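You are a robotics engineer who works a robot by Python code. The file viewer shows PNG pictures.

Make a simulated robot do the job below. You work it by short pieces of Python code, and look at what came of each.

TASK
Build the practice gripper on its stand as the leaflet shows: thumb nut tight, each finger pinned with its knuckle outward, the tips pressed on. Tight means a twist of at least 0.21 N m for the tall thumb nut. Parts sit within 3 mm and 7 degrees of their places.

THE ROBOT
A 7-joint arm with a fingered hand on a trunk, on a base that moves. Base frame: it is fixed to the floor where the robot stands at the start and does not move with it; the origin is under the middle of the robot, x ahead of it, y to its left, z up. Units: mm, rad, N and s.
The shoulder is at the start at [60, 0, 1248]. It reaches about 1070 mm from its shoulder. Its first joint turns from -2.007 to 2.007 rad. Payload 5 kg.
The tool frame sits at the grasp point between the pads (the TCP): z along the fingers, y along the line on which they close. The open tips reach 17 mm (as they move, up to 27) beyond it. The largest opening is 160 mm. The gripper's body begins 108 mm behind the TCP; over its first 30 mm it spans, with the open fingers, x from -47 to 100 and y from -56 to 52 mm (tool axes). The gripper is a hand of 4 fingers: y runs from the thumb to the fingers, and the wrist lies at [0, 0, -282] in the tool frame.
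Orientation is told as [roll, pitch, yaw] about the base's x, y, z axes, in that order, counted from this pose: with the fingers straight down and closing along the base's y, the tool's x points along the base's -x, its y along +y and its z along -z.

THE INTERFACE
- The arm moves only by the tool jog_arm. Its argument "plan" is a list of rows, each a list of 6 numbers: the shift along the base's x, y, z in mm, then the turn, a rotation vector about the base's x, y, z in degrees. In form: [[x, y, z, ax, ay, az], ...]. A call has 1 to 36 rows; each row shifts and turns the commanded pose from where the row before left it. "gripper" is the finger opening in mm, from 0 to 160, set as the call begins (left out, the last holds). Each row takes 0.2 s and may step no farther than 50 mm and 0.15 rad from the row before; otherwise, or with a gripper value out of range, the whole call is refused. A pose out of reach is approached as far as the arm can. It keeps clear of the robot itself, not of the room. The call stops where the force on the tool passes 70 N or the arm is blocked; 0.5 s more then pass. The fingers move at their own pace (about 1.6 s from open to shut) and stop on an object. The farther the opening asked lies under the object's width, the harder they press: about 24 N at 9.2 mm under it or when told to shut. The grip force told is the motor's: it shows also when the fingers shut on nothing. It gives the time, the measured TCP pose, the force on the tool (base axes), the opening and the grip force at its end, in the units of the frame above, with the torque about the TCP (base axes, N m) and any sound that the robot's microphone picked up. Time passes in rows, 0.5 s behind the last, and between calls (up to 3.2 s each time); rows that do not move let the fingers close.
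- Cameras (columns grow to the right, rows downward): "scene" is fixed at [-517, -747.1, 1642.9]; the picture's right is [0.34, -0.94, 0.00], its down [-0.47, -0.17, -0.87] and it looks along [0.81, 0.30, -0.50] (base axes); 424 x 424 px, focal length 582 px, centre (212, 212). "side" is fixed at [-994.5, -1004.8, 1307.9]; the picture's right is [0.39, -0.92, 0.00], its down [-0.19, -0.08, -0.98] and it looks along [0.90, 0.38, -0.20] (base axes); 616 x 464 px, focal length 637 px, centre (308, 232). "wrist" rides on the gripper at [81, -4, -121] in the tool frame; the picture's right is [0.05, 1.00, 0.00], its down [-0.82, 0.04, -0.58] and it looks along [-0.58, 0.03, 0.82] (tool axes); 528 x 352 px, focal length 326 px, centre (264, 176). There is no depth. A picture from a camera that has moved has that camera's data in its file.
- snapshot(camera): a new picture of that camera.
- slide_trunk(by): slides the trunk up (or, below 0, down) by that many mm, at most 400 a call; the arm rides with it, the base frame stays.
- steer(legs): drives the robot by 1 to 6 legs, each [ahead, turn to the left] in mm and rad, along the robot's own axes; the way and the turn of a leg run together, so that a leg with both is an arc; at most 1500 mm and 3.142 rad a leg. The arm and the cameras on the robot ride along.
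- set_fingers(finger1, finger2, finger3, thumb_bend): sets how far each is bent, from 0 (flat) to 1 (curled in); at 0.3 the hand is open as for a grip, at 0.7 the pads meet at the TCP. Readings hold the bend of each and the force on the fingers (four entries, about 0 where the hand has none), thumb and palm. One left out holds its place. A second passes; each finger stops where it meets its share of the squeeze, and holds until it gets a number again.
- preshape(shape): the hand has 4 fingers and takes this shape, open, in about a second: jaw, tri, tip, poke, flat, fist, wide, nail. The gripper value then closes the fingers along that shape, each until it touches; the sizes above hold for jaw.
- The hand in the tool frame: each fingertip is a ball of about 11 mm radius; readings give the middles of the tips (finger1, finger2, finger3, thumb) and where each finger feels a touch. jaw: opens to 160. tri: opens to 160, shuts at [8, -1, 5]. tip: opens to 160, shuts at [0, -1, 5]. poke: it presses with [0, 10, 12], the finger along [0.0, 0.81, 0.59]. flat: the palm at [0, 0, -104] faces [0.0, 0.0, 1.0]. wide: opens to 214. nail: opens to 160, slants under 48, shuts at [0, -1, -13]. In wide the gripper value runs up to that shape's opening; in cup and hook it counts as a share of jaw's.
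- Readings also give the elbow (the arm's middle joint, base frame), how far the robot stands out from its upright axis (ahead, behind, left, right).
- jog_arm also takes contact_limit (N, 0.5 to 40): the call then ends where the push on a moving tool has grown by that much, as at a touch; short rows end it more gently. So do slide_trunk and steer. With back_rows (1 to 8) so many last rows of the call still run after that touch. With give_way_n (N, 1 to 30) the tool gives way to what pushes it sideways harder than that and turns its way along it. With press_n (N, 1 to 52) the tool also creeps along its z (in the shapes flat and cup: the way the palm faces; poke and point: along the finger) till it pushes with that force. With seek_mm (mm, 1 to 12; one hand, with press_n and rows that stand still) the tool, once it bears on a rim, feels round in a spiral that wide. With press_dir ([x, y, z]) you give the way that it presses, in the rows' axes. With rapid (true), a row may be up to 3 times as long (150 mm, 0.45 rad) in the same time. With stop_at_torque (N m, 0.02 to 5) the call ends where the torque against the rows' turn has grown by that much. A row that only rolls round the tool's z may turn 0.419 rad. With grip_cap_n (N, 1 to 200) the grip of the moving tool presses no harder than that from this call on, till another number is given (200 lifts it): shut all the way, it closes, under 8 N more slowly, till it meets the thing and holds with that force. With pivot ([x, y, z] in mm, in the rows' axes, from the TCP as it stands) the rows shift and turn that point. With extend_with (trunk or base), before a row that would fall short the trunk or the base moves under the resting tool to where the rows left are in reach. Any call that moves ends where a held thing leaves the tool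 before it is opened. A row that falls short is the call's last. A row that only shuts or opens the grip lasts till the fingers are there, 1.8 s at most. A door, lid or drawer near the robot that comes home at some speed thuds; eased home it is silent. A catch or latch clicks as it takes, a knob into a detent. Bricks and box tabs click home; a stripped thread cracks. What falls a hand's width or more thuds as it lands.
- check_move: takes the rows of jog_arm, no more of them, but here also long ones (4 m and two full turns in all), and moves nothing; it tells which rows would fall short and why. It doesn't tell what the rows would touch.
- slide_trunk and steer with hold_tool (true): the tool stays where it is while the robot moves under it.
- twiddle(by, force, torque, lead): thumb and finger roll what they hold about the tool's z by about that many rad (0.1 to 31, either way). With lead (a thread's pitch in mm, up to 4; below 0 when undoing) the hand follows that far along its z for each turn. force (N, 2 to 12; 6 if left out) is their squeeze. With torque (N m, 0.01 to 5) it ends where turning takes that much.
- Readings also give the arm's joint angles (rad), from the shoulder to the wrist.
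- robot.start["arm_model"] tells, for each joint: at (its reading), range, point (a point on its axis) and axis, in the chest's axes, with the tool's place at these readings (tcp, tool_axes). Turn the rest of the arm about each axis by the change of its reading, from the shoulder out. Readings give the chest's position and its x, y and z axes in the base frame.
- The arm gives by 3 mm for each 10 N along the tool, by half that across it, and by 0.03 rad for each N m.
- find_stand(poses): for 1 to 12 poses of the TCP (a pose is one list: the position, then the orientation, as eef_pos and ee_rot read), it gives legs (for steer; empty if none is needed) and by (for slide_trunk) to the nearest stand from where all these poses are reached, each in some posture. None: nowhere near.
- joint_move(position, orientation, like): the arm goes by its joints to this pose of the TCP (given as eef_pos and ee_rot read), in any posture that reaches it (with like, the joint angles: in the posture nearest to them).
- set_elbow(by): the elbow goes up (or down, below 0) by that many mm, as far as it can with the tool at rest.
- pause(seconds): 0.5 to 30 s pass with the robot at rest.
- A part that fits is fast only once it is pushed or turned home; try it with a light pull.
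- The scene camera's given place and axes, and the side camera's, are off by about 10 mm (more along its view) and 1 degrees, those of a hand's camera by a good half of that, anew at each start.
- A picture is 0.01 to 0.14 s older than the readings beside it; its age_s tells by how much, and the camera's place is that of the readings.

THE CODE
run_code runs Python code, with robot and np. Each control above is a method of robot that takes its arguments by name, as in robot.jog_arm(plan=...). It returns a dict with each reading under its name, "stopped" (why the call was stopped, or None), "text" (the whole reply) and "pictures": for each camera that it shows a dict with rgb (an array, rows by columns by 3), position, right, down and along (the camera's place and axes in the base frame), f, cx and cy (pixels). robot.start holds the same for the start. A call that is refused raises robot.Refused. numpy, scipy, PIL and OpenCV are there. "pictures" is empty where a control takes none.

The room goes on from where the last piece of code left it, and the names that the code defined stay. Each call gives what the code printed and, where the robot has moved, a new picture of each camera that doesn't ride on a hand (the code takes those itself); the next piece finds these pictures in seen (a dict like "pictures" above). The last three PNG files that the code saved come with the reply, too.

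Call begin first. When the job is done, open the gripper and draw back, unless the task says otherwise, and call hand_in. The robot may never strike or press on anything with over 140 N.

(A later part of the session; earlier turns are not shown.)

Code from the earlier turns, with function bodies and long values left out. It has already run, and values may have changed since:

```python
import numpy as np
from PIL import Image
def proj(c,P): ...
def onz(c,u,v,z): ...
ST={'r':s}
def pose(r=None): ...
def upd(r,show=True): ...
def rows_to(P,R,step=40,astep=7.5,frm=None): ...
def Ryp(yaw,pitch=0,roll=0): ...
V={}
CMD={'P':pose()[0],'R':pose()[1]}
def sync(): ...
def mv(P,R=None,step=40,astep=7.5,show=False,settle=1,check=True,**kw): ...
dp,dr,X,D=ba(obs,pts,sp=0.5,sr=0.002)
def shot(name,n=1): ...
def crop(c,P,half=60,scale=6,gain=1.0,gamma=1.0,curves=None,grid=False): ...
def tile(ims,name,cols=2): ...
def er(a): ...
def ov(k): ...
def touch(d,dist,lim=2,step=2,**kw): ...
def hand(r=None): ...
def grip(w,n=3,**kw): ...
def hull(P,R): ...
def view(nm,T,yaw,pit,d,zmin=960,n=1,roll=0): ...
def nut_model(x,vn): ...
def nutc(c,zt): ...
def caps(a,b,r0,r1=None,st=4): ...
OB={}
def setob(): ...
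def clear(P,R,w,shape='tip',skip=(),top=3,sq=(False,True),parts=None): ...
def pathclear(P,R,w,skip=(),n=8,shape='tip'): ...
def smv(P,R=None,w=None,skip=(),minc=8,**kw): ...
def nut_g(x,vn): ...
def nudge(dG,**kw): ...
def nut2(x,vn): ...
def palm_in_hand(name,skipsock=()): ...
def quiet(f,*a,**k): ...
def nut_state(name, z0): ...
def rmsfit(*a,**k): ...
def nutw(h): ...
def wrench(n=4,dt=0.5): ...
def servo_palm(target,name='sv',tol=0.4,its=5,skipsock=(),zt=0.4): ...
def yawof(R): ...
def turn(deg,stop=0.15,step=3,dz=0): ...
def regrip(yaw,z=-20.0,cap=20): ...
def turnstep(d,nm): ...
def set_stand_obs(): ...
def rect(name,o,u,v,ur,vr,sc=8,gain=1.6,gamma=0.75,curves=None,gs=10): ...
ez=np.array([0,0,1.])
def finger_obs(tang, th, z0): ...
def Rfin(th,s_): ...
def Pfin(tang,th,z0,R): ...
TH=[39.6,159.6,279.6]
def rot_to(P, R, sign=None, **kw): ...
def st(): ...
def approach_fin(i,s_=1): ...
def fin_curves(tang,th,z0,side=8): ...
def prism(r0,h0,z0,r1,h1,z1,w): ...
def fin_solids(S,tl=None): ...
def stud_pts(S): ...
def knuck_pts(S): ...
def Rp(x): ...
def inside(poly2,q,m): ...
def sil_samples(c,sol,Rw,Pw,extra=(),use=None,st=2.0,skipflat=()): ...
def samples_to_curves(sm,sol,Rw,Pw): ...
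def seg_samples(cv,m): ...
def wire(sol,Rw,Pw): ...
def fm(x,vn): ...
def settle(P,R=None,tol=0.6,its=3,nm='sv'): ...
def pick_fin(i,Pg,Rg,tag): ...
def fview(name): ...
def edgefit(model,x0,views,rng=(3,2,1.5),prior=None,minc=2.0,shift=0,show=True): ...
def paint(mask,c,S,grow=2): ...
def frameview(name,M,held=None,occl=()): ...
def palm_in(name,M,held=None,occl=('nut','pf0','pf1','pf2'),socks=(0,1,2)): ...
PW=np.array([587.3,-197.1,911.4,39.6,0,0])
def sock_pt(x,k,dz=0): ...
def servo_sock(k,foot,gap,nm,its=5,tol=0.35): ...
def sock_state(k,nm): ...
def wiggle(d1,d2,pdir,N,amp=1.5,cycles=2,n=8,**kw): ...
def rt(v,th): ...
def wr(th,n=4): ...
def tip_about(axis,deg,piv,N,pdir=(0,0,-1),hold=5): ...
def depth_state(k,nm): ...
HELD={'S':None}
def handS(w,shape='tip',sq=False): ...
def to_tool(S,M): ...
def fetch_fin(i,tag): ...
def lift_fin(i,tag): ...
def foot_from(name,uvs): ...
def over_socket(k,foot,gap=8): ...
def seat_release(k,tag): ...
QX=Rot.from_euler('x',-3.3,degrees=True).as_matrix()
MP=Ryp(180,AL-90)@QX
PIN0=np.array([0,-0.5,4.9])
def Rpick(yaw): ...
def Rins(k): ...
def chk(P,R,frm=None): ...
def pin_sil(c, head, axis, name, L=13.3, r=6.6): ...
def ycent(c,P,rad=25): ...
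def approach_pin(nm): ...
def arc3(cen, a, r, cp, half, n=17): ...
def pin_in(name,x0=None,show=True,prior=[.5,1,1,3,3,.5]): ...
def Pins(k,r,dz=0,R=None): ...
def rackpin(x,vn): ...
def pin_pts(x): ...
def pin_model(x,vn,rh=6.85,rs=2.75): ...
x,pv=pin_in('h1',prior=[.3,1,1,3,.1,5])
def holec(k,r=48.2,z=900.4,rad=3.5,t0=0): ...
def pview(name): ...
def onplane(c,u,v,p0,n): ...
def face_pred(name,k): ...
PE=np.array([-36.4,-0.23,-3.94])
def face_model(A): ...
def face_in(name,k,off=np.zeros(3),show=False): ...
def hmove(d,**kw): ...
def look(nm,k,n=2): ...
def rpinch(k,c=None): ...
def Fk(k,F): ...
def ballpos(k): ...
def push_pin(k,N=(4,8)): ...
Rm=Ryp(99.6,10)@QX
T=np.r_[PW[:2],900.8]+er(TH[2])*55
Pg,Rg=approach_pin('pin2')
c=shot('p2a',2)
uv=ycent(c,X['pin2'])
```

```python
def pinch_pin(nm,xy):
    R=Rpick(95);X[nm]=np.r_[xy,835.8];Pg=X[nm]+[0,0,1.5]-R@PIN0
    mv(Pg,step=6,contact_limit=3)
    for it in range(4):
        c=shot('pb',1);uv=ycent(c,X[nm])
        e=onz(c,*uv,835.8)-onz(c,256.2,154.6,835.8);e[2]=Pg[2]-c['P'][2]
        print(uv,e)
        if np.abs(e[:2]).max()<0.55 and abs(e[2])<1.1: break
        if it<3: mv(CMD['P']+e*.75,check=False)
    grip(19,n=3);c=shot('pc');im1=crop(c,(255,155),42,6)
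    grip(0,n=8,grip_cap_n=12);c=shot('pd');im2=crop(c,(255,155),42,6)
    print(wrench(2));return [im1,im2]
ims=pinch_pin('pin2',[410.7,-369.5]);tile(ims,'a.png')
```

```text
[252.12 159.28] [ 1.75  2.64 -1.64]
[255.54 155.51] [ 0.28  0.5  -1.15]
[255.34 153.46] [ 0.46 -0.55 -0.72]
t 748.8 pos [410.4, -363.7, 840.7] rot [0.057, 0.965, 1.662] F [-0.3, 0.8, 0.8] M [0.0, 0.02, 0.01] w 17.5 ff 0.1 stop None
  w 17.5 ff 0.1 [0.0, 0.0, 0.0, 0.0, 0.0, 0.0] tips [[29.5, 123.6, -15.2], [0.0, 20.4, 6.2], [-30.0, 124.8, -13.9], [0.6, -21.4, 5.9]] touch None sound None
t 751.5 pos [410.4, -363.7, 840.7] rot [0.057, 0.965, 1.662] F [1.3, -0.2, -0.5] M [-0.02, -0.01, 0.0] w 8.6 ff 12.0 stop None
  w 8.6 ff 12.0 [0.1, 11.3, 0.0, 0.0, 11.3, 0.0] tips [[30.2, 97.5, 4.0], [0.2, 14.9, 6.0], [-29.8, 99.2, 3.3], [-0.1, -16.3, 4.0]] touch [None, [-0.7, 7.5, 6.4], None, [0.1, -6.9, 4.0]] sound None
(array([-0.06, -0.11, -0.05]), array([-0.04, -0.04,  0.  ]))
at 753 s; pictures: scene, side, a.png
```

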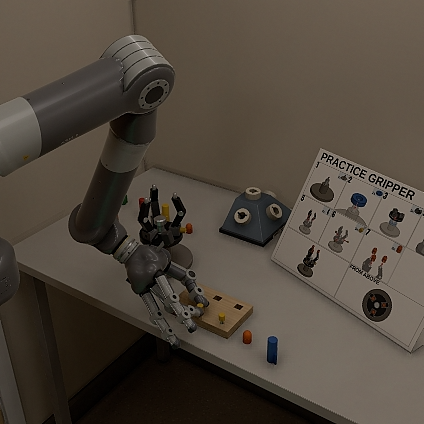

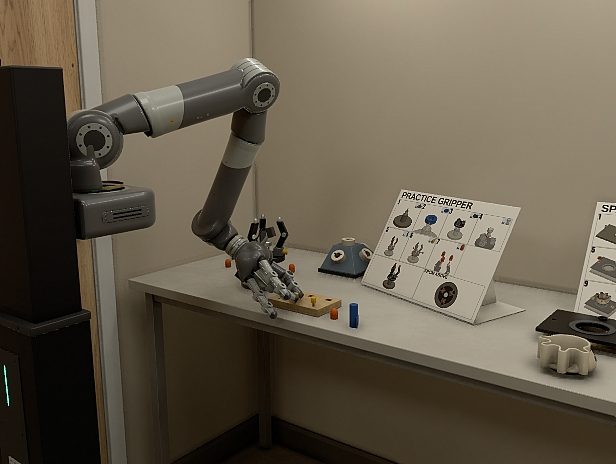

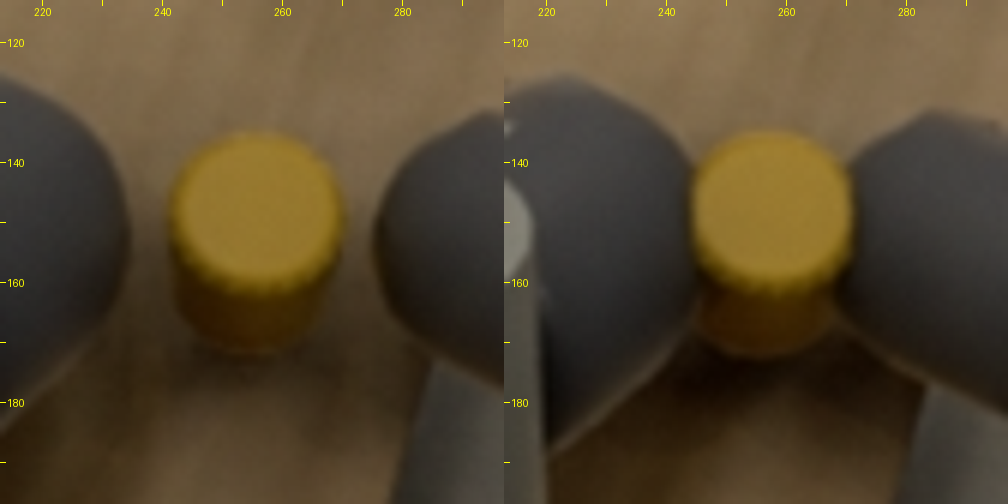

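```python
XP=x.copy()
def lift_pin(nm):
    global PE
    for dz in (10,14,18):
        r=mv(CMD['P']+[0,0,dz],step=3,contact_limit=5);print(dz,r['force'],r['stopped'],r['width'])
        if r['stopped']: return
    del OB[nm];HELD['S']=to_tool(np.r_[caps(MP@PIN0+[-10,0,0],MP@PIN0+[-33,0,0],2.5)],MP)
    shot('h',3);x,pv=pin_in('h',x0=XP,prior=[.3,1,1,3,1,.3]);print(pin_pts(x));PE=pin_pts(x)[2]
    tile([crop(pv,(255,160),32,10,curves=[cv for cv,m in pin_model(x,pv)]),crop(pv,(255,160),32,10,gain=1.6)],'a.png')
lift_pin('pin2')
smv(CMD['P']+[0,0,40],step=15);smv([430,-335,975],Rpick(95),step=20);st()
for k in (0,1):
    print(k,robot.check_move(plan=rows_to(Pins(k,115,50),Rins(k),150,20,frm=(CMD['P'],CMD['R'])))['text'][:500])
print(robot.start['arm_model']['range'])
```

```text
10 [0.4, 0.1, -0.5] None 8.6
14 [0.3, 0.1, 0.6] None 8.6
18 [-0.7, 0.0, 0.4] None 8.6
fit [-4.93 -1.04 -4.52 -0.81  0.17 24.72] rms px 0.29 n 42 shifts 
(array([-4.93, -1.04, -4.52]), array([-1.  ,  0.01,  0.  ]), array([-36.84,  -0.58,  -4.43]))
cerr [-1.4  -1.    0.7  -0.29 -0.05  0.25] q [0.478, 0.857, 0.686, 2.286, 1.892, -1.712, 1.805] elbow [292.6, -260.8, 1476.4]
0 every row is in reach
fingertips at the last pose, as now bent (base frame): [[758.0, -182.0, 940.0], [684.0, -137.0, 951.0], [722.0, -215.0, 975.0], [664.0, -113.0, 952.0]]
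1 would fall short: row 7 (row 7: joint 4 at its end (1 is at the shoulder); short by 12.0 mm and 0.14 rad; the last pose is in reach with the trunk moved by 50.0 mm; with extend_with the robot looks for a place from which the rows are in reach)
fingertips at the last pose, as now bent (base frame): [[486.0, -57.0, 940.0], [484.0, -144.0, 952.0], [532.0, -72.0, 975.0], [473.0, -173.0, 952.0]]
[[-1.95477, 1.95477], [-0.31416, 2.70526], [-2.56563, 2.56563], [0.03491, 2.56563], [-2.86234, 2.86234], [-2.86234, 2.86234], [-3.00197, 3.00197]]
at 759 s; pictures: scene, side, a.png
```

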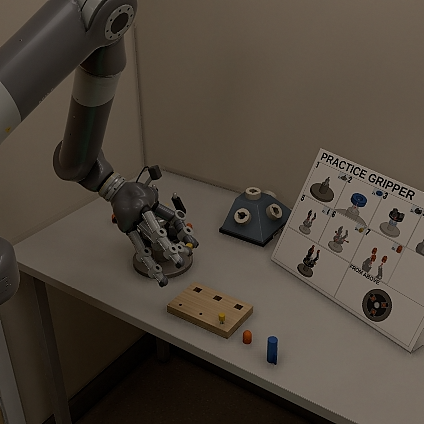

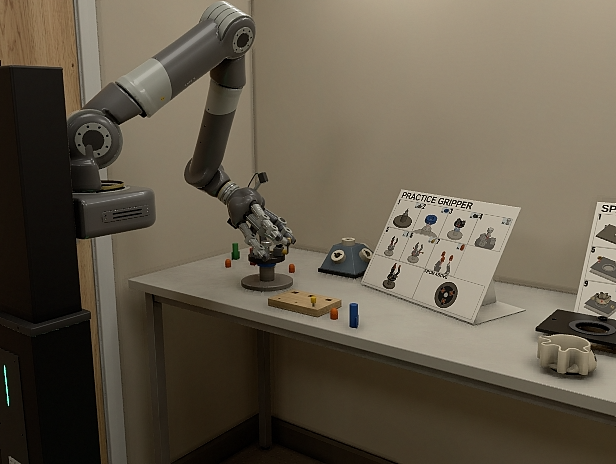

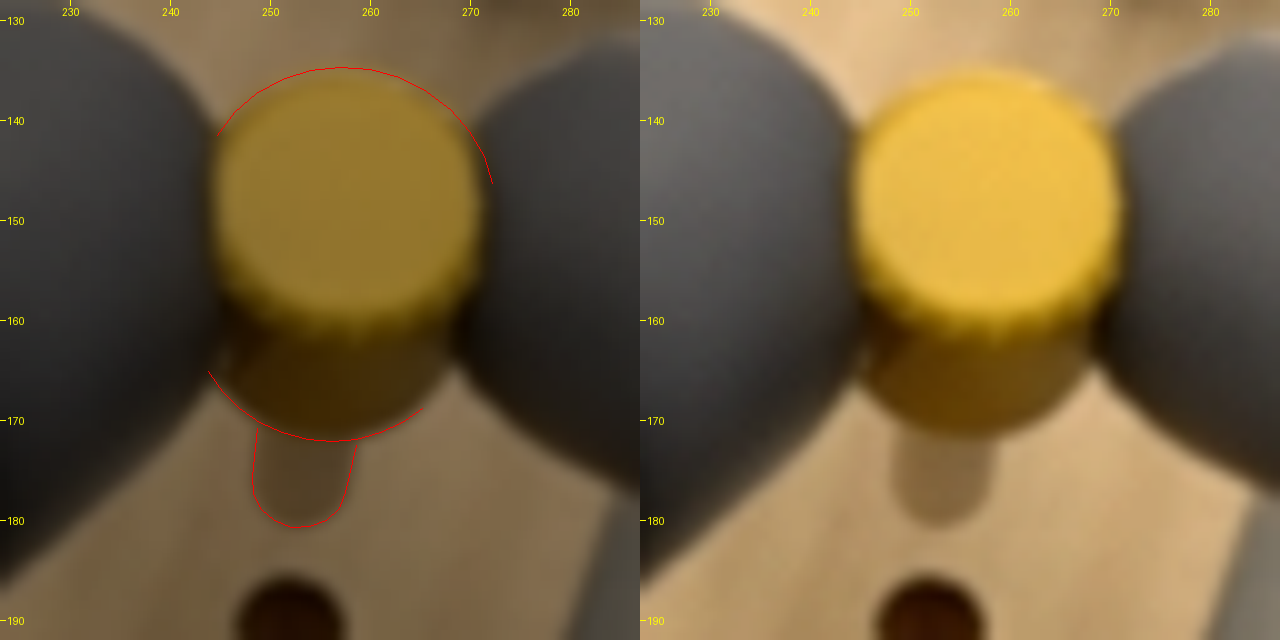

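```python
way=[([470,-330,1060],Ryp(115,25)@QX),([600,-290,1075],Ryp(165,-5)@QX),(Pins(0,125,150),Ryp(219.6,-25)@QX),(Pins(0,118,50),Rins(0))]
rows=[];f=(CMD['P'],CMD['R'])
for P_,R_ in way:
    rows+=rows_to(P_,R_,100,15,frm=f);f=(np.array(P_,float),R_);print(hull(np.array(P_,float),R_),clear(np.array(P_,float),R_,10,top=2))
rows+=rows_to(Pins(0,98),Rins(0),100,15,frm=f);rows+=rows_to(Pins(0,57),Rins(0),100,15,frm=(Pins(0,98),Rins(0)))
t=robot.check_move(plan=rows)['text'];print(len(rows),t[:400]);print(clear(Pins(0,60),Rins(0),10,top=6,skip=('sock0','disc','pf0')))
if 'every row' in t:
    for P_,R_ in way: smv(P_,R_,step=25,astep=5);st()
    smv(Pins(0,98,0),step=10,contact_limit=3);st()
    c=shot('i0',4);hand()
    xf,pv=face_in('i0',0,show=True);print(xf-PE,ST['fpred']-PE)
    tile([crop(pv,(252,182),32,12,gain=3,gamma=.8),crop(pv,(252,182),32,12,gain=3,gamma=.8,curves=ST['fc'])],'a.png')
    Image.fromarray(c['rgb']).resize((1056,704),Image.BICUBIC).save('b.png')
```

```text
{'back': 385, 'left': 378, 'zmin': 1018, 'leaf': 238} [(120.0, 'th', 'pf2'), (132.2, 'th', 'pf1')]
{'back': 265, 'left': 382, 'zmin': 1047, 'leaf': 168} [(69.0, 'th', 'pf2'), (71.4, 'held', 'pf2')]
{'back': 197, 'left': 116, 'zmin': 1012, 'leaf': 193} [(65.4, 'held', 'pf0'), (85.0, 'th', 'pf0')]
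{'back': 183, 'left': 92, 'zmin': 907, 'leaf': 189} [(17.0, 'held', 'pf0'), (42.1, 'th', 'pf0')]
15 every row is in reach
fingertips at the last pose, as now bent (base frame): [[714.0, -219.0, 890.0], [640.0, -174.0, 902.0], [678.0, -251.0, 925.0], [620.0, -150.0, 902.0]]
[(10.6, 'held', 'nut'), (14.8, 'held', 'base'), (31.9, 'th', 'base'), (33.4, 'f2', 'base'), (35.9, 'th', 'nut'), (36.2, 'held', 'sock1')]
cerr [-0.1   0.2   2.6   0.01 -0.37  0.04] q [1.171, 0.7, 1.286, 2.213, 2.073, -1.216, 0.62] elbow [119.4, -319.6, 1531.3]
cerr [-1.6  -1.5   0.2   0.11 -0.16  0.06] q [0.829, 1.112, 1.326, 1.484, 2.618, -1.801, -0.454] elbow [240.9, -364.3, 1406.7]
cerr [ 0.57 -0.41  1.97 -0.04  0.02  0.21] q [0.138, 1.276, 1.199, 0.967, 2.768, -2.375, -0.911] elbow [403.4, -182.1, 1343.1]
cerr [-0.73 -1.75 -0.33  0.05 -0.17 -0.16] q [-0.005, 1.466, 1.084, 0.754, 2.724, -2.436, -0.929] elbow [427.6, -134.5, 1263.0]
cerr [-1.02 -1.4   1.07  0.05 -0.17 -0.16] q [0.063, 1.555, 1.147, 0.841, 2.564, -2.351, -0.927] elbow [423.3, -160.4, 1241.5]
  w 8.5 ff 11.9 [0.0, 11.4, 0.1, 0.0, 11.4, 0.0] tips [[30.2, 97.5, 4.0], [0.2, 14.9, 6.0], [-30.4, 94.5, 4.7], [-0.1, -16.3, 4.0]] touch [None, [0.3, 7.0, 6.6], None, [-0.3, -6.2, 3.7]] sound None
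fit [-51.73  -0.56  -4.47] rms px 0.25 n 24 shifts 
[-14.89   0.02  -0.04] [-14.4    1.27   0.15]
at 771 s; pictures: scene, side, a.png, b.png
```

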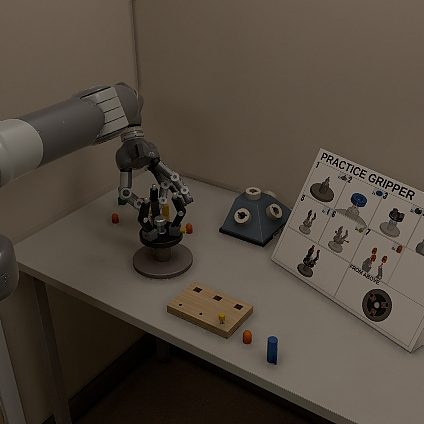

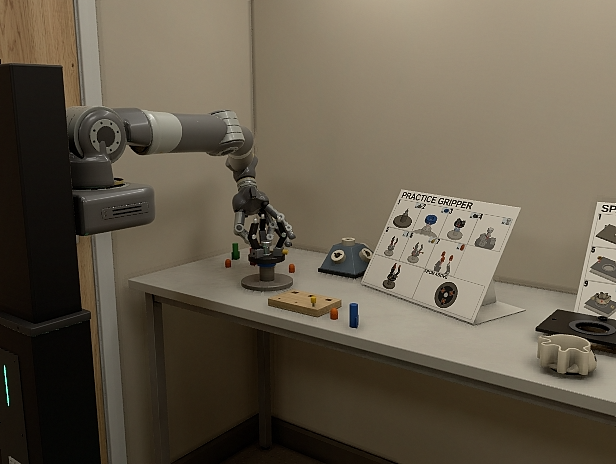

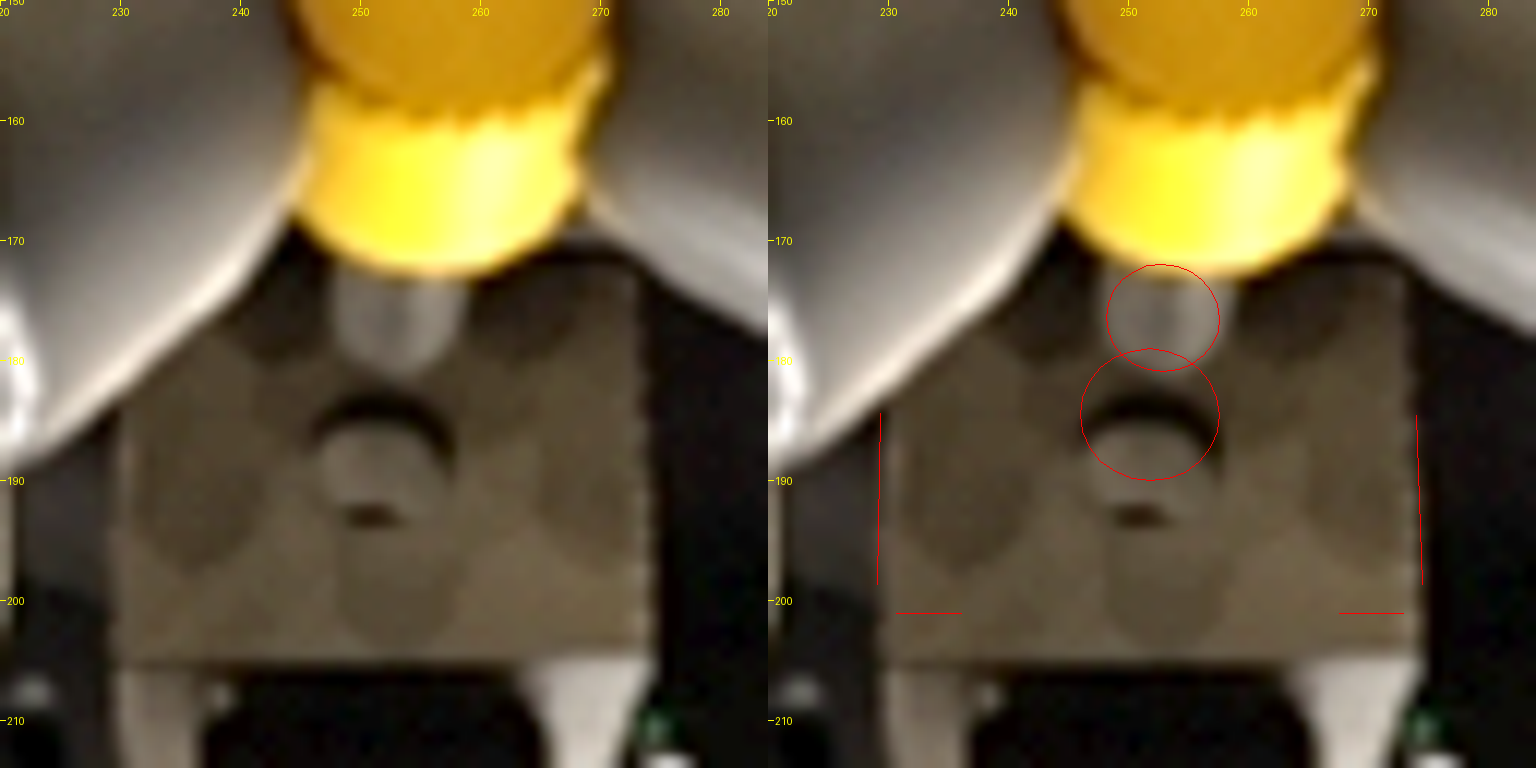

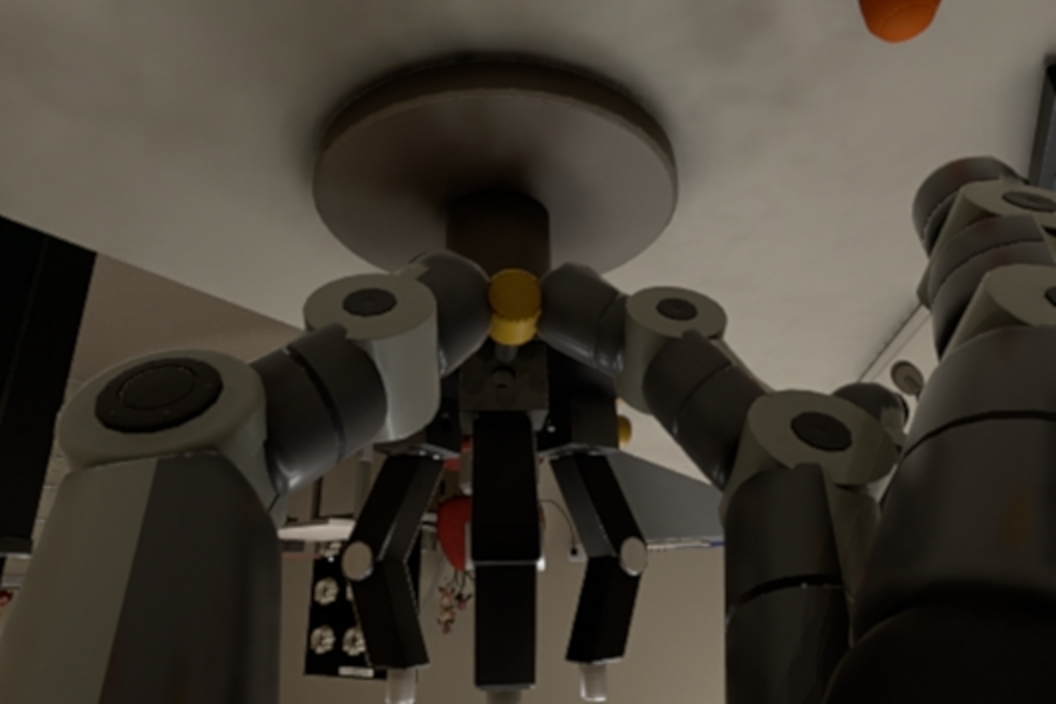

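```python
FO={0:np.array([0,-1.2,2.4]),2:np.array([0,-.8,.9])}
def look(nm,k,n=2):
    shot(nm,n);xf,pv=face_in(nm,k,off=FO[k]);print(nm,'hole-end',xf-PE,'pred',ST['fpred']+FO[k]-PE,ST['fit'],'F',ST['r']['force'])
    return xf-PE,crop(pv,(252,178),36,7,gain=3,gamma=.8,curves=ST['fc'][:5])
e,im0=look('i0',0,3)
hmove([e[0]+4.5,e[1],e[2]*.8],step=4,contact_limit=3)
e,im1=look('i1',0,3)
tile([im0,im1,crop('i1',(252,178),36,7,gain=3,gamma=.8)],'a.png',3)
```

```text
i0 hole-end [-14.9    0.04   2.31] pred [-14.4    0.07   2.55] (0.25, 27) F [0.6, -0.2, 0.1]
i1 hole-end [-1.86  0.31  0.07] pred [-1.91 -0.79  0.98] (0.44, 28) F [0.4, 0.0, 0.0]
at 772 s; pictures: scene, side, a.png
```

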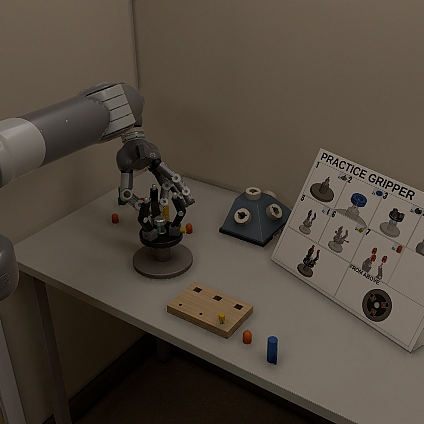

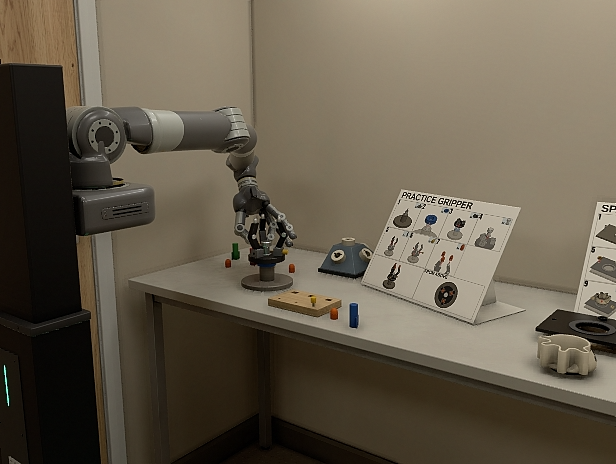

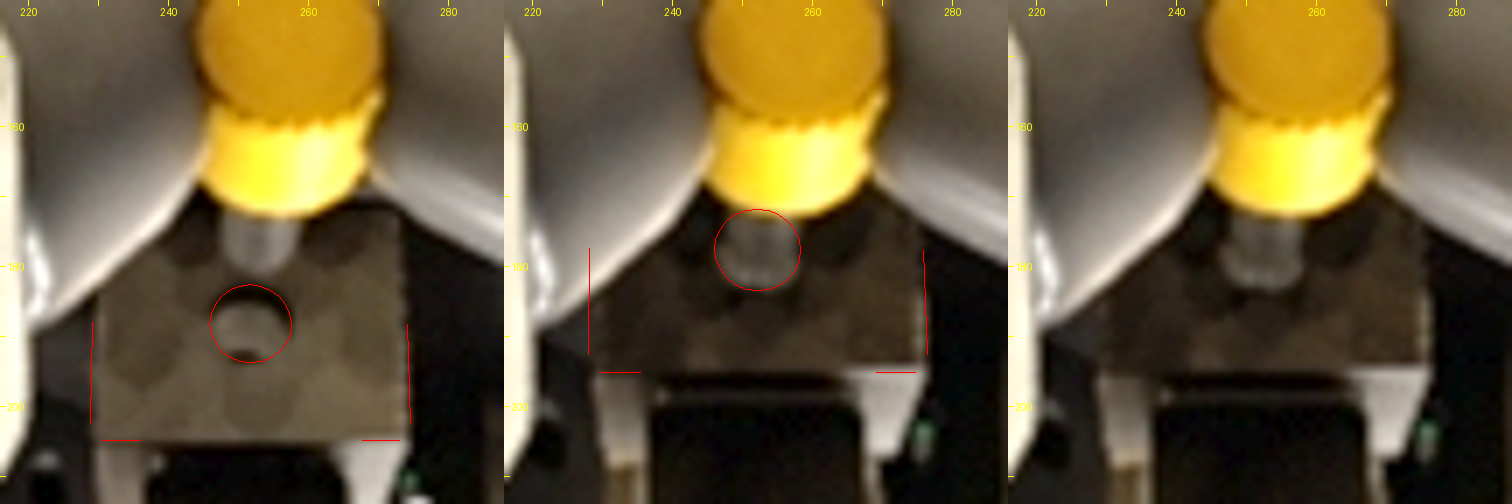

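```python
def feed(k,ds=(6,6,6,4)):
    ims=[]
    for d in ds:
        r=touch(-er(TH[k]),d,lim=3,step=1)
        e,im=look('i4',k);ims.append(im);print('   ',rpinch(k,V['i4']),Fk(k,wrench(2)[0]))
        if r['stopped']: break
    tile(ims,'a.png',3)
feed(0)
```

```text
t 774.1 pos [650.6, -145.7, 906.8] rot [0.058, -0.609, -2.454] F [-0.4, -0.1, -0.2] M [0.01, -0.02, 0.0] w 8.5 ff 11.7 stop None
i4 hole-end [3.84 0.66 0.2 ] pred [3.94 0.1  1.12] (0.46, 27) F [-0.4, -0.1, -0.2]
    [ 78.27  -0.59 902.17] [-0.05 -0.14 -0.48]
t 776.8 pos [646.1, -150.3, 906.6] rot [0.059, -0.607, -2.454] F [0.8, 0.3, -0.5] M [0.0, 0.02, -0.01] w 8.5 ff 12.1 stop None
i4 hole-end [ 9.85  0.99 -0.35] pred [9.98 0.63 0.11] (0.47, 26) F [0.8, 0.3, -0.5]
    [ 72.23  -1.09 903.17] [-0.11  0.31 -0.63]
t 779.4 pos [642.2, -153.0, 907.3] rot [0.059, -0.607, -2.452] F [0.4, 1.1, -0.8] M [0.01, 0.03, 0.0] w 8.5 ff 11.7 stop None
i4 hole-end [15.17 -0.74 -1.05] pred [15.16 -0.4   0.3 ] (0.16, 22) F [0.4, 1.1, -0.8]
    [ 67.05  -0.03 902.97] [ 0.13 -0.1  -0.68]
t 781.6 pos [638.2, -153.5, 907.2] rot [0.059, -0.607, -2.454] F [1.0, 1.2, -2.2] M [0.01, -0.01, 0.01] w 8.5 ff 12.3 stop None
i4 hole-end [18.72 -0.53 -1.42] pred [18.71 -0.7   0.13] (0.16, 21) F [1.0, 1.2, -2.2]
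    [ 63.51   0.27 903.12] [ 1.14 -0.22 -1.45]
at 783 s; pictures: scene, side, a.png
```

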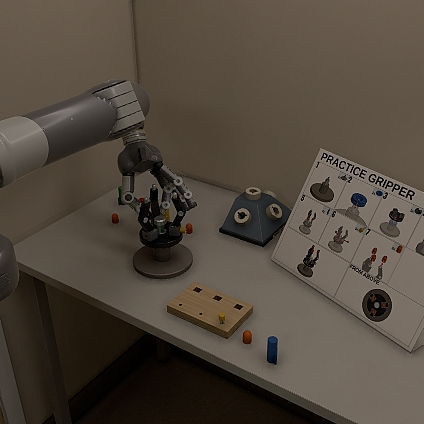

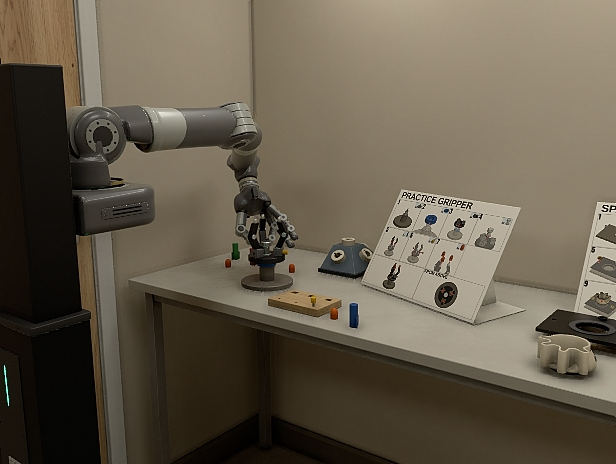

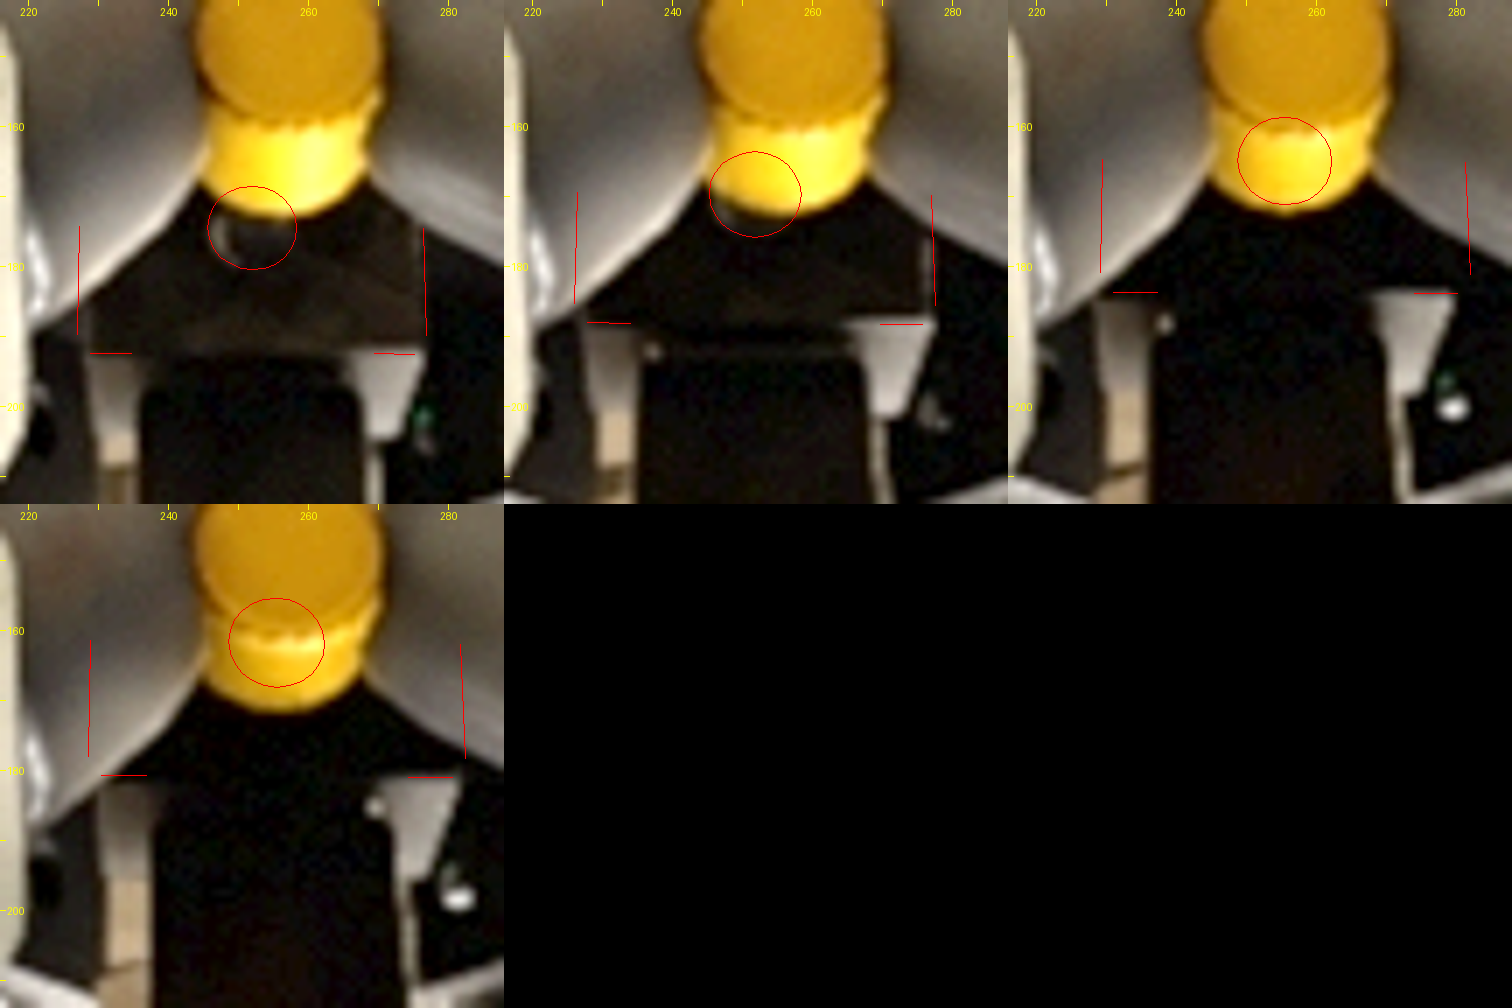

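```python
hmove([0,-.3,-1.3]);print(Fk(0,wrench(2)[0]))
feed(0,(7,));hand()
```

```text
[-0.01 -0.12 -0.2 ]
t 785.6 pos [635.9, -156.7, 905.7] rot [0.058, -0.61, -2.452] F [0.9, -0.3, -0.7] M [-0.01, 0.01, -0.01] w 9.0 ff 12.0 stop stopped in row 5: the force on the tool changed by as much as was asked; the commanded pose now lies on the row's line, as far along as the tool got
i4 hole-end [22.6   0.53 -0.32] pred [22.54 -0.68  1.05] (0.21, 24) F [0.9, -0.3, -0.7]
    [ 59.68   0.26 902.17] [ 0.21 -0.07 -0.07]
  w 9.0 ff 11.3 [0.1, 12.4, 0.1, 0.1, 11.9, 0.0] tips [[30.2, 97.5, 4.0], [0.2, 14.9, 6.0], [-30.4, 94.5, 4.7], [-0.1, -16.3, 4.0]] touch [None, [0.4, 6.9, 5.8], None, [-0.3, -5.5, 4.0]] sound None
at 787 s; pictures: scene, side, a.png
```

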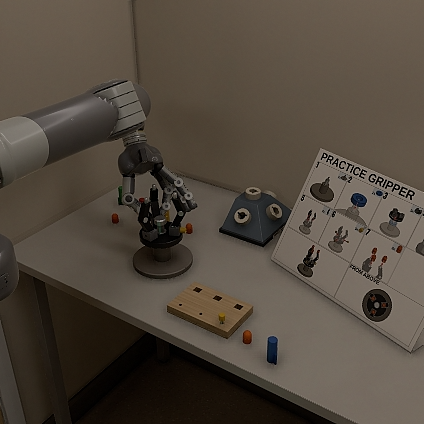

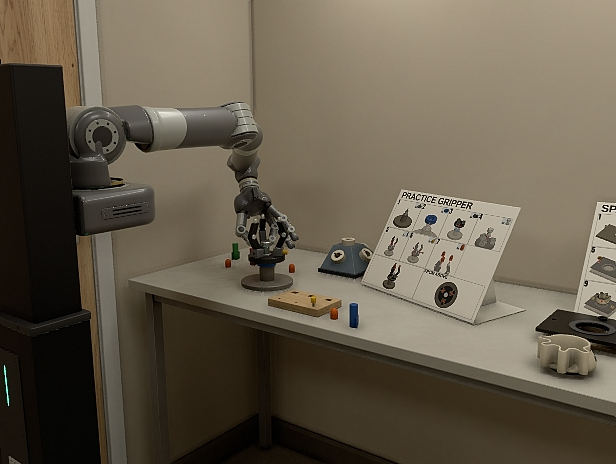

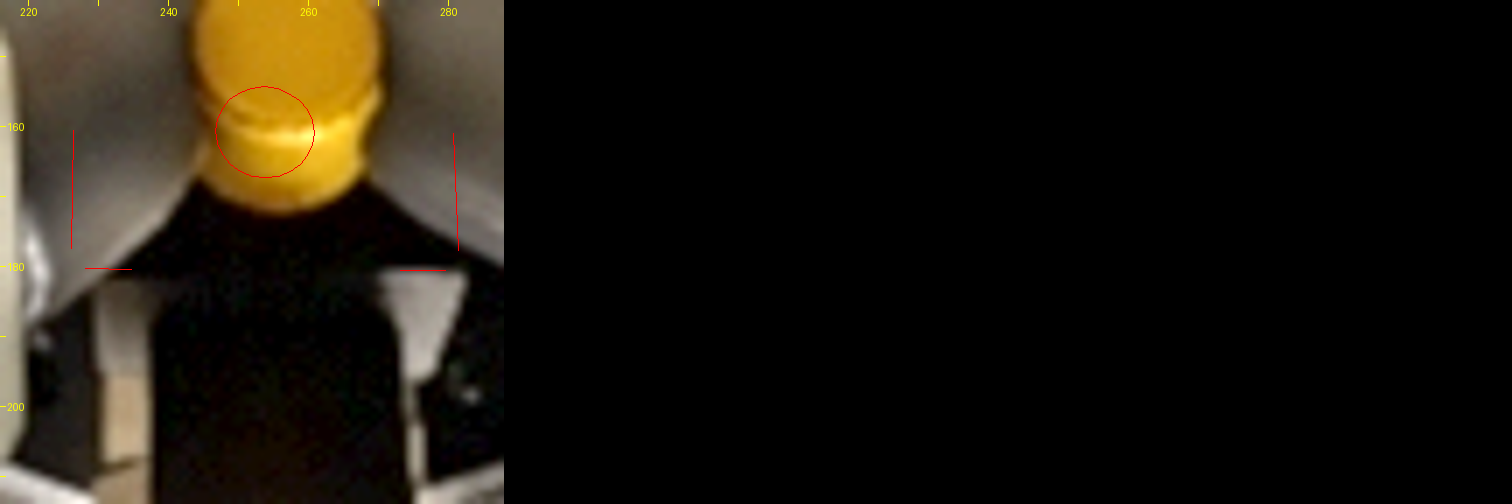

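```python
def release_pin(k):
    grip(16,n=3);grip(30,n=3,grip_cap_n=200);HELD['S']=None
    c=shot('i6',2);im1=crop(c,(252,165),42,6,gain=2.5,gamma=.8)
    mv(CMD['P']+er(TH[k])*26,step=6,contact_limit=3)
    c=shot('i7',3);im2=crop(c,(252,180),42,6,gain=2.5,gamma=.8)
    return [im1,im2]
def push_pin(k,N=(4,8),z=902.5):
    B=np.array([0,26.3,6.1]);R=CMD['R']
    P=np.r_[PW[:2],0]+er(TH[k])*86+ez*z-R@B
    print(clear(P-er(TH[k])*13,R,30,top=4,sq=(False,)))
    mv(P,step=10,contact_limit=3);settle(P,tol=1.0,its=2);print(ballpos(k))
    r=touch(-er(TH[k]),17,lim=2.5,step=1);print('touch',ballpos(k),Fk(k,wrench(2)[0]));hand()
    for n_ in N:
        r=upd(robot.jog_arm(plan=[[0.]*6]*8,press_n=n_,press_dir=list(map(float,-er(TH[k])))),False)
        print(n_,ballpos(k),Fk(k,r.get('mean force',r['force'])),r.get('sound'),r['stopped'],r['fingertips'][1],r.get('touch'))
        d=er(TH[k]);CMD['P']=CMD['P']+d*((pose()[0]-CMD['P'])@d)
    sync();mv(CMD['P']+er(TH[k])*16,step=6)
    OB['pp%d'%k]=caps(np.r_[PW[:2],900.8]+er(TH[k])*52,np.r_[PW[:2],900.8]+er(TH[k])*58,7.5)
ims=release_pin(0)
push_pin(0,z=903.5)
mv(Pins(0,88,1),step=10,contact_limit=3)
c=shot('i8',3);ims.append(crop(c,(252,180),42,6,gain=2.5,gamma=.8));tile(ims,'a.png',3)
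```

```text
t 788.2 pos [635.8, -156.6, 905.8] rot [0.058, -0.61, -2.454] F [-0.2, -0.3, -0.2] M [0.03, 0.0, 0.04] w 14.9 ff 0.1 stop None
  w 14.9 ff 0.1 [0.1, 0.0, 0.0, 0.0, 0.0, 0.0] tips [[30.7, 121.7, -13.3], [-0.6, 18.0, 5.9], [-30.5, 121.4, -12.0], [0.3, -20.2, 3.8]] touch None sound None
t 789.3 pos [635.8, -156.7, 905.8] rot [0.058, -0.61, -2.454] F [-0.4, 0.5, -0.6] M [-0.01, 0.0, 0.0] w 29.2 ff 0.0 stop None
  w 29.2 ff 0.0 [0.1, 0.0, 0.0, 0.0, 0.1, 0.1] tips [[29.8, 123.6, -13.5], [-0.5, 26.0, 6.3], [-30.4, 125.9, -14.1], [0.7, -26.7, 3.3]] touch None sound None
[(14.2, 'f2', 'sock0'), (16.1, 'f2', 'pf0'), (16.7, 'f2', 'disc'), (29.2, 'th', 'disc')]
[ 86.69   2.22 903.45]
t 797.3 pos [627.4, -125.9, 905.5] rot [0.058, -0.606, -2.453] F [1.9, 1.0, 0.8] M [0.04, -0.04, 0.06] w 29.4 ff 0.1 stop stopped in row 17: the force on the tool changed by as much as was asked; the commanded pose now lies on the row's line, as far along as the tool got
touch [ 73.08   2.99 901.85] [2.37 0.06 0.15]
  w 28.4 ff 0.1 [0.0, 2.3, 0.0, 0.0, 0.1, 0.1] tips [[29.8, 123.6, -13.5], [-0.4, 25.3, 5.4], [-30.4, 125.9, -14.1], [0.7, -26.7, 3.3]] touch [None, [-5.3, 23.8, 18.9], None, None] sound None
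4 [ 71.83   3.29 903.28] [3.45 0.07 0.04] None None [-0.6, 25.0, 7.5] [None, [-6.1, 23.9, 18.1], None, None]
8 [ 74.5    3.24 903.56] [ 7.21 -0.21 -0.49] None None [0.4, 26.0, 6.0] [None, [-6.0, 24.3, 18.3], None, None]
at 805 s; pictures: scene, side, a.png
```

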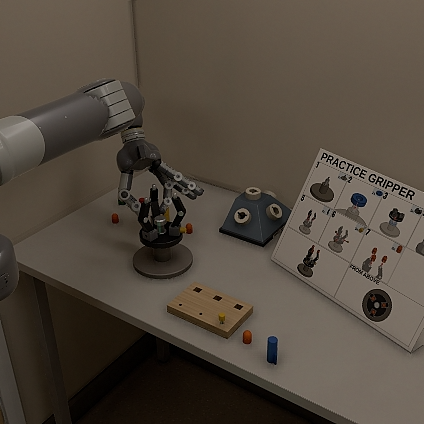

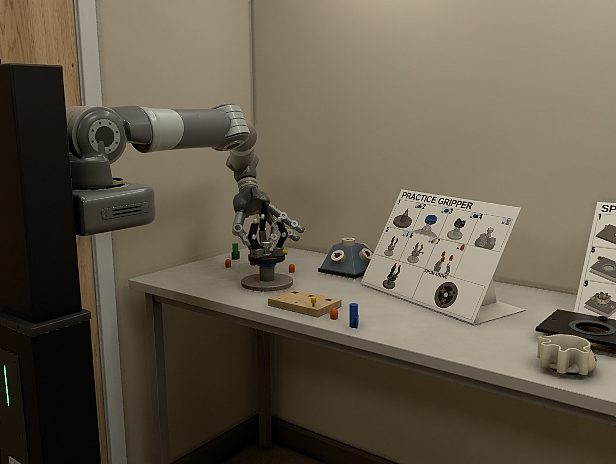

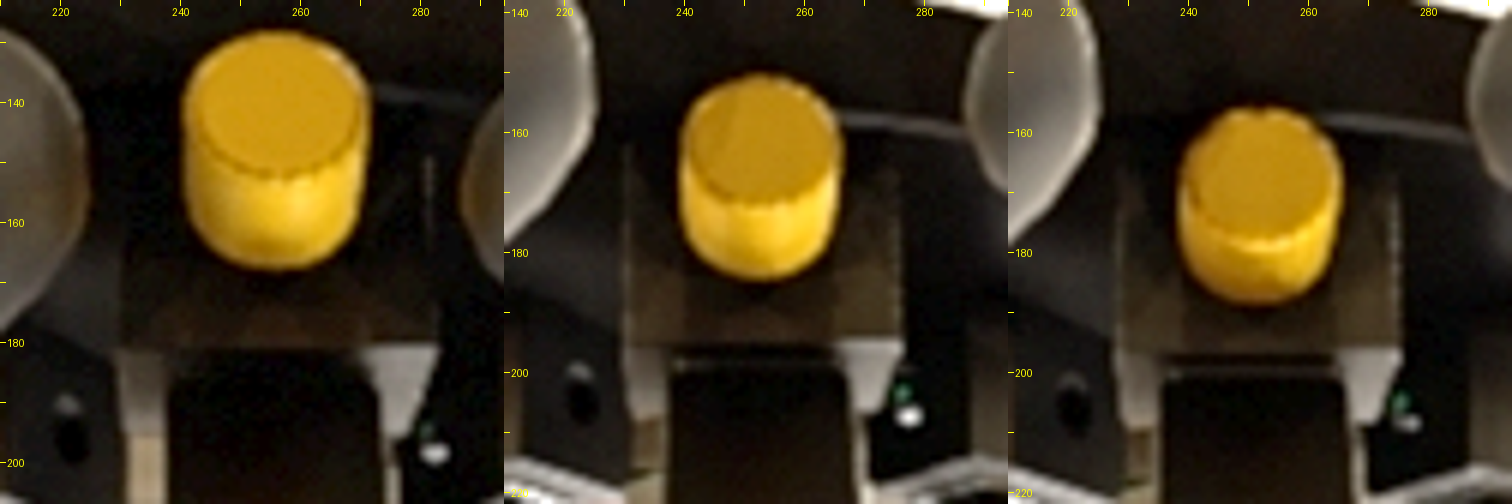

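```python
smv(Pins(0,112,10),step=12,minc=4)
for i,(P_,R_) in enumerate(way[::-1]):
    smv(P_,R_,step=25,astep=5);st();shot('w%d'%i,2)
smv([430,-370,975],Rpick(95),step=20,astep=5);st()
Pg,Rg=approach_pin('pin3')
c=shot('p3a',2);uv=ycent(c,X['pin3']);print(uv,proj(c,X['pin3']),onz(c,*uv,835.8),clear(Pg,Rg,30,top=6))
tile([V['w%d'%i]['rgb'] for i in range(4)]+[c['rgb']],'a.png',3)
```

```text
cerr [-3.03 -3.15 -1.23  0.27  0.01 -0.35] q [0.002, 1.47, 1.07, 0.771, 2.717, -2.407, -0.937] elbow [426.3, -135.6, 1270.0]
cerr [-2.03 -4.71 -0.63 -0.02  0.56 -0.48] q [0.145, 1.3, 1.197, 0.974, 2.745, -2.356, -0.911] elbow [407.8, -182.2, 1345.2]
cerr [-1.6  -3.6  -1.3   0.59  0.3   0.14] q [0.822, 1.101, 1.293, 1.477, 2.634, -1.777, -0.485] elbow [243.2, -361.9, 1413.9]
cerr [-3.3  -3.7  -0.6   0.4  -0.13  0.13] q [1.148, 0.656, 1.229, 2.217, 2.075, -1.141, 0.579] elbow [123.0, -310.1, 1546.0]
cerr [-2.9  -2.8  -0.8   0.42 -0.22  0.29] q [0.534, 0.848, 0.639, 2.272, 1.785, -1.625, 1.733] elbow [280.0, -273.3, 1479.8]
cerr [-3.25 -1.36 -2.72  0.46 -0.08  0.22] q [0.627, 0.944, 0.546, 2.286, 1.58, -1.599, 1.785] elbow [272.0, -311.9, 1449.1]
cerr [-2.15 -2.86 -1.22  0.46 -0.08  0.22] q [0.578, 1.114, 0.471, 2.196, 1.511, -1.637, 1.876] elbow [300.5, -327.6, 1388.9]
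[247.3  177.59] [247.44 178.22] [ 396.75 -423.14  835.8 ] [(6.3, 'f3', 'table'), (7.3, 'th', 'pin3'), (8.7, 'f2', 'pin3'), (8.7, 'th', 'board'), (14.6, 'f2', 'board'), (25.1, 'th', 'table')]
at 821 s; pictures: scene, side, a.png
```

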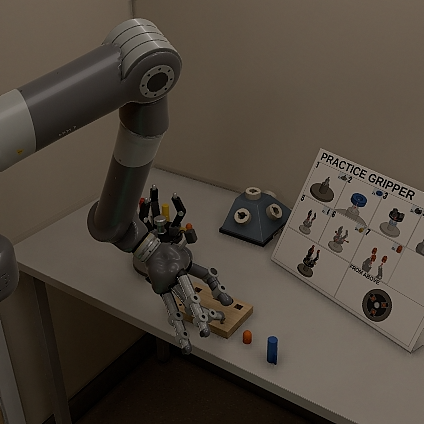

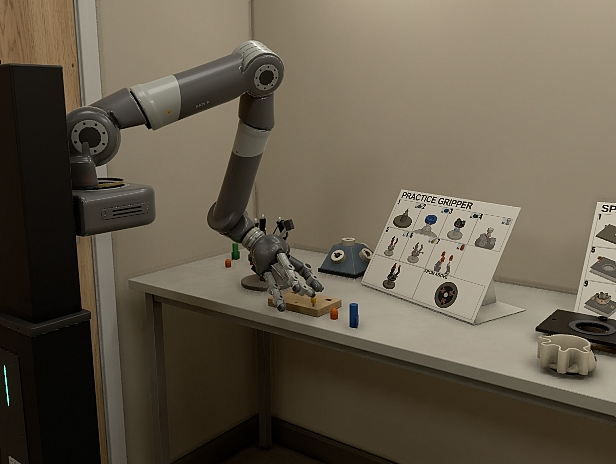

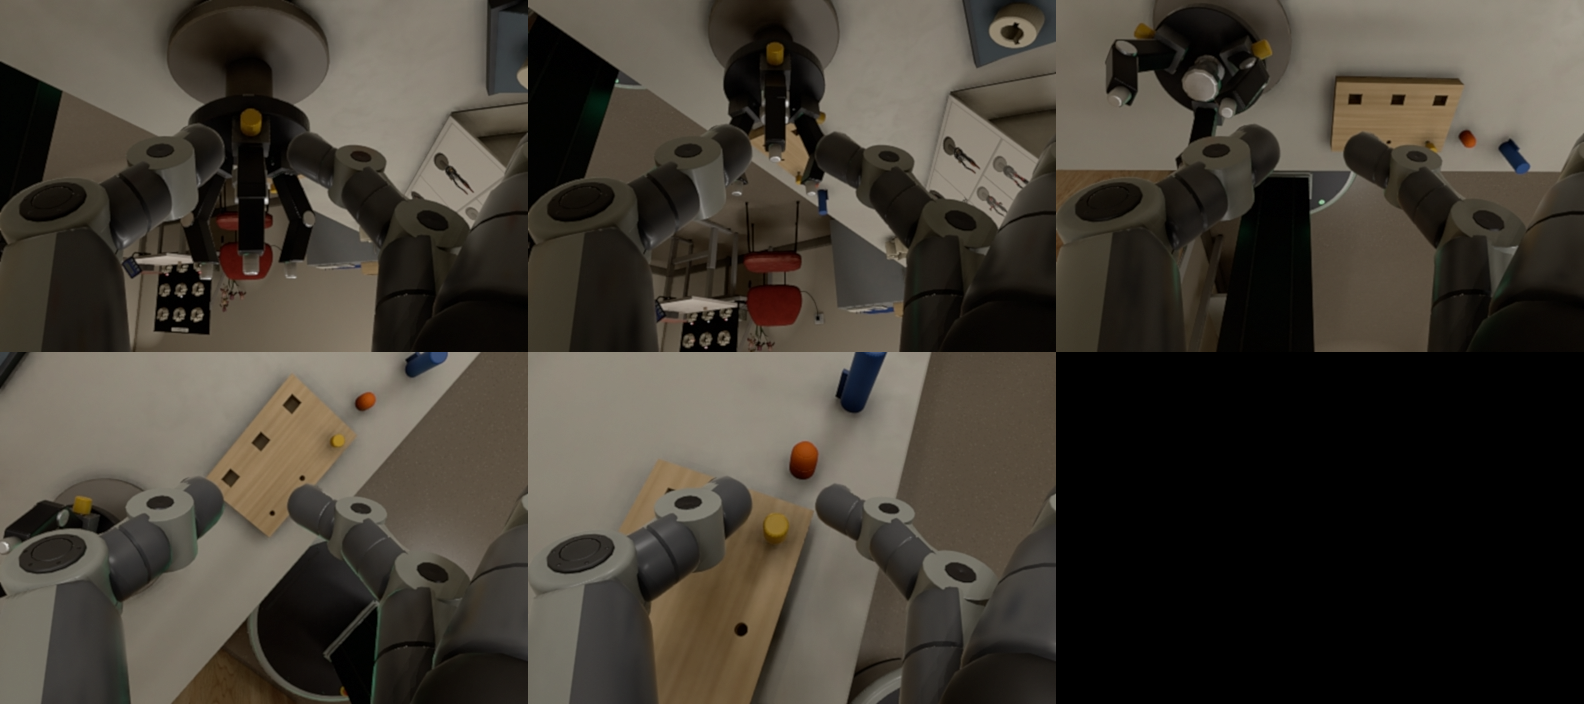

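```python
CMD['P'],CMD['R']=c['P'].copy(),c['R'].copy()
mv(Pg+[0,0,20],Rpick(95),contact_limit=3);st()
ims=pinch_pin('pin3',[396.8,-422.8]);tile(ims,'a.png')
```

```text
cerr [-1.45  2.64  0.28 -0.04 -0.22  0.13] q [0.564, 1.131, 0.471, 2.189, 1.524, -1.66, 1.899] elbow [309.6, -324.1, 1382.5]
[256.2  154.37] [ 0.01 -0.12 -0.44]
t 824.1 pos [396.9, -418.3, 840.0] rot [0.049, 0.961, 1.647] F [-0.4, -0.3, -0.6] M [0.01, -0.02, 0.0] w 18.3 ff 0.2 stop None
  w 18.3 ff 0.2 [0.0, 0.1, 0.1, 0.0, 0.0, 0.0] tips [[30.0, 120.8, -12.9], [0.2, 21.3, 6.3], [-30.4, 125.9, -14.1], [0.2, -22.1, 4.3]] touch None sound None
t 826.5 pos [396.9, -418.4, 840.0] rot [0.049, 0.961, 1.647] F [0.6, -0.6, -1.2] M [0.01, 0.0, 0.01] w 8.0 ff 12.3 stop None
  w 8.0 ff 12.3 [0.0, 11.8, 0.0, 0.0, 11.7, 0.1] tips [[28.9, 94.8, 4.7], [-0.2, 13.9, 6.4], [-30.0, 94.2, 5.2], [0.2, -16.8, 4.3]] touch [None, [-0.6, 6.3, 6.3], None, [0.3, -6.3, 3.9]] sound None
(array([ 0.11, -0.04, -0.12]), array([-0.01,  0.  , -0.01]))
at 828 s; pictures: scene, side, a.png
```

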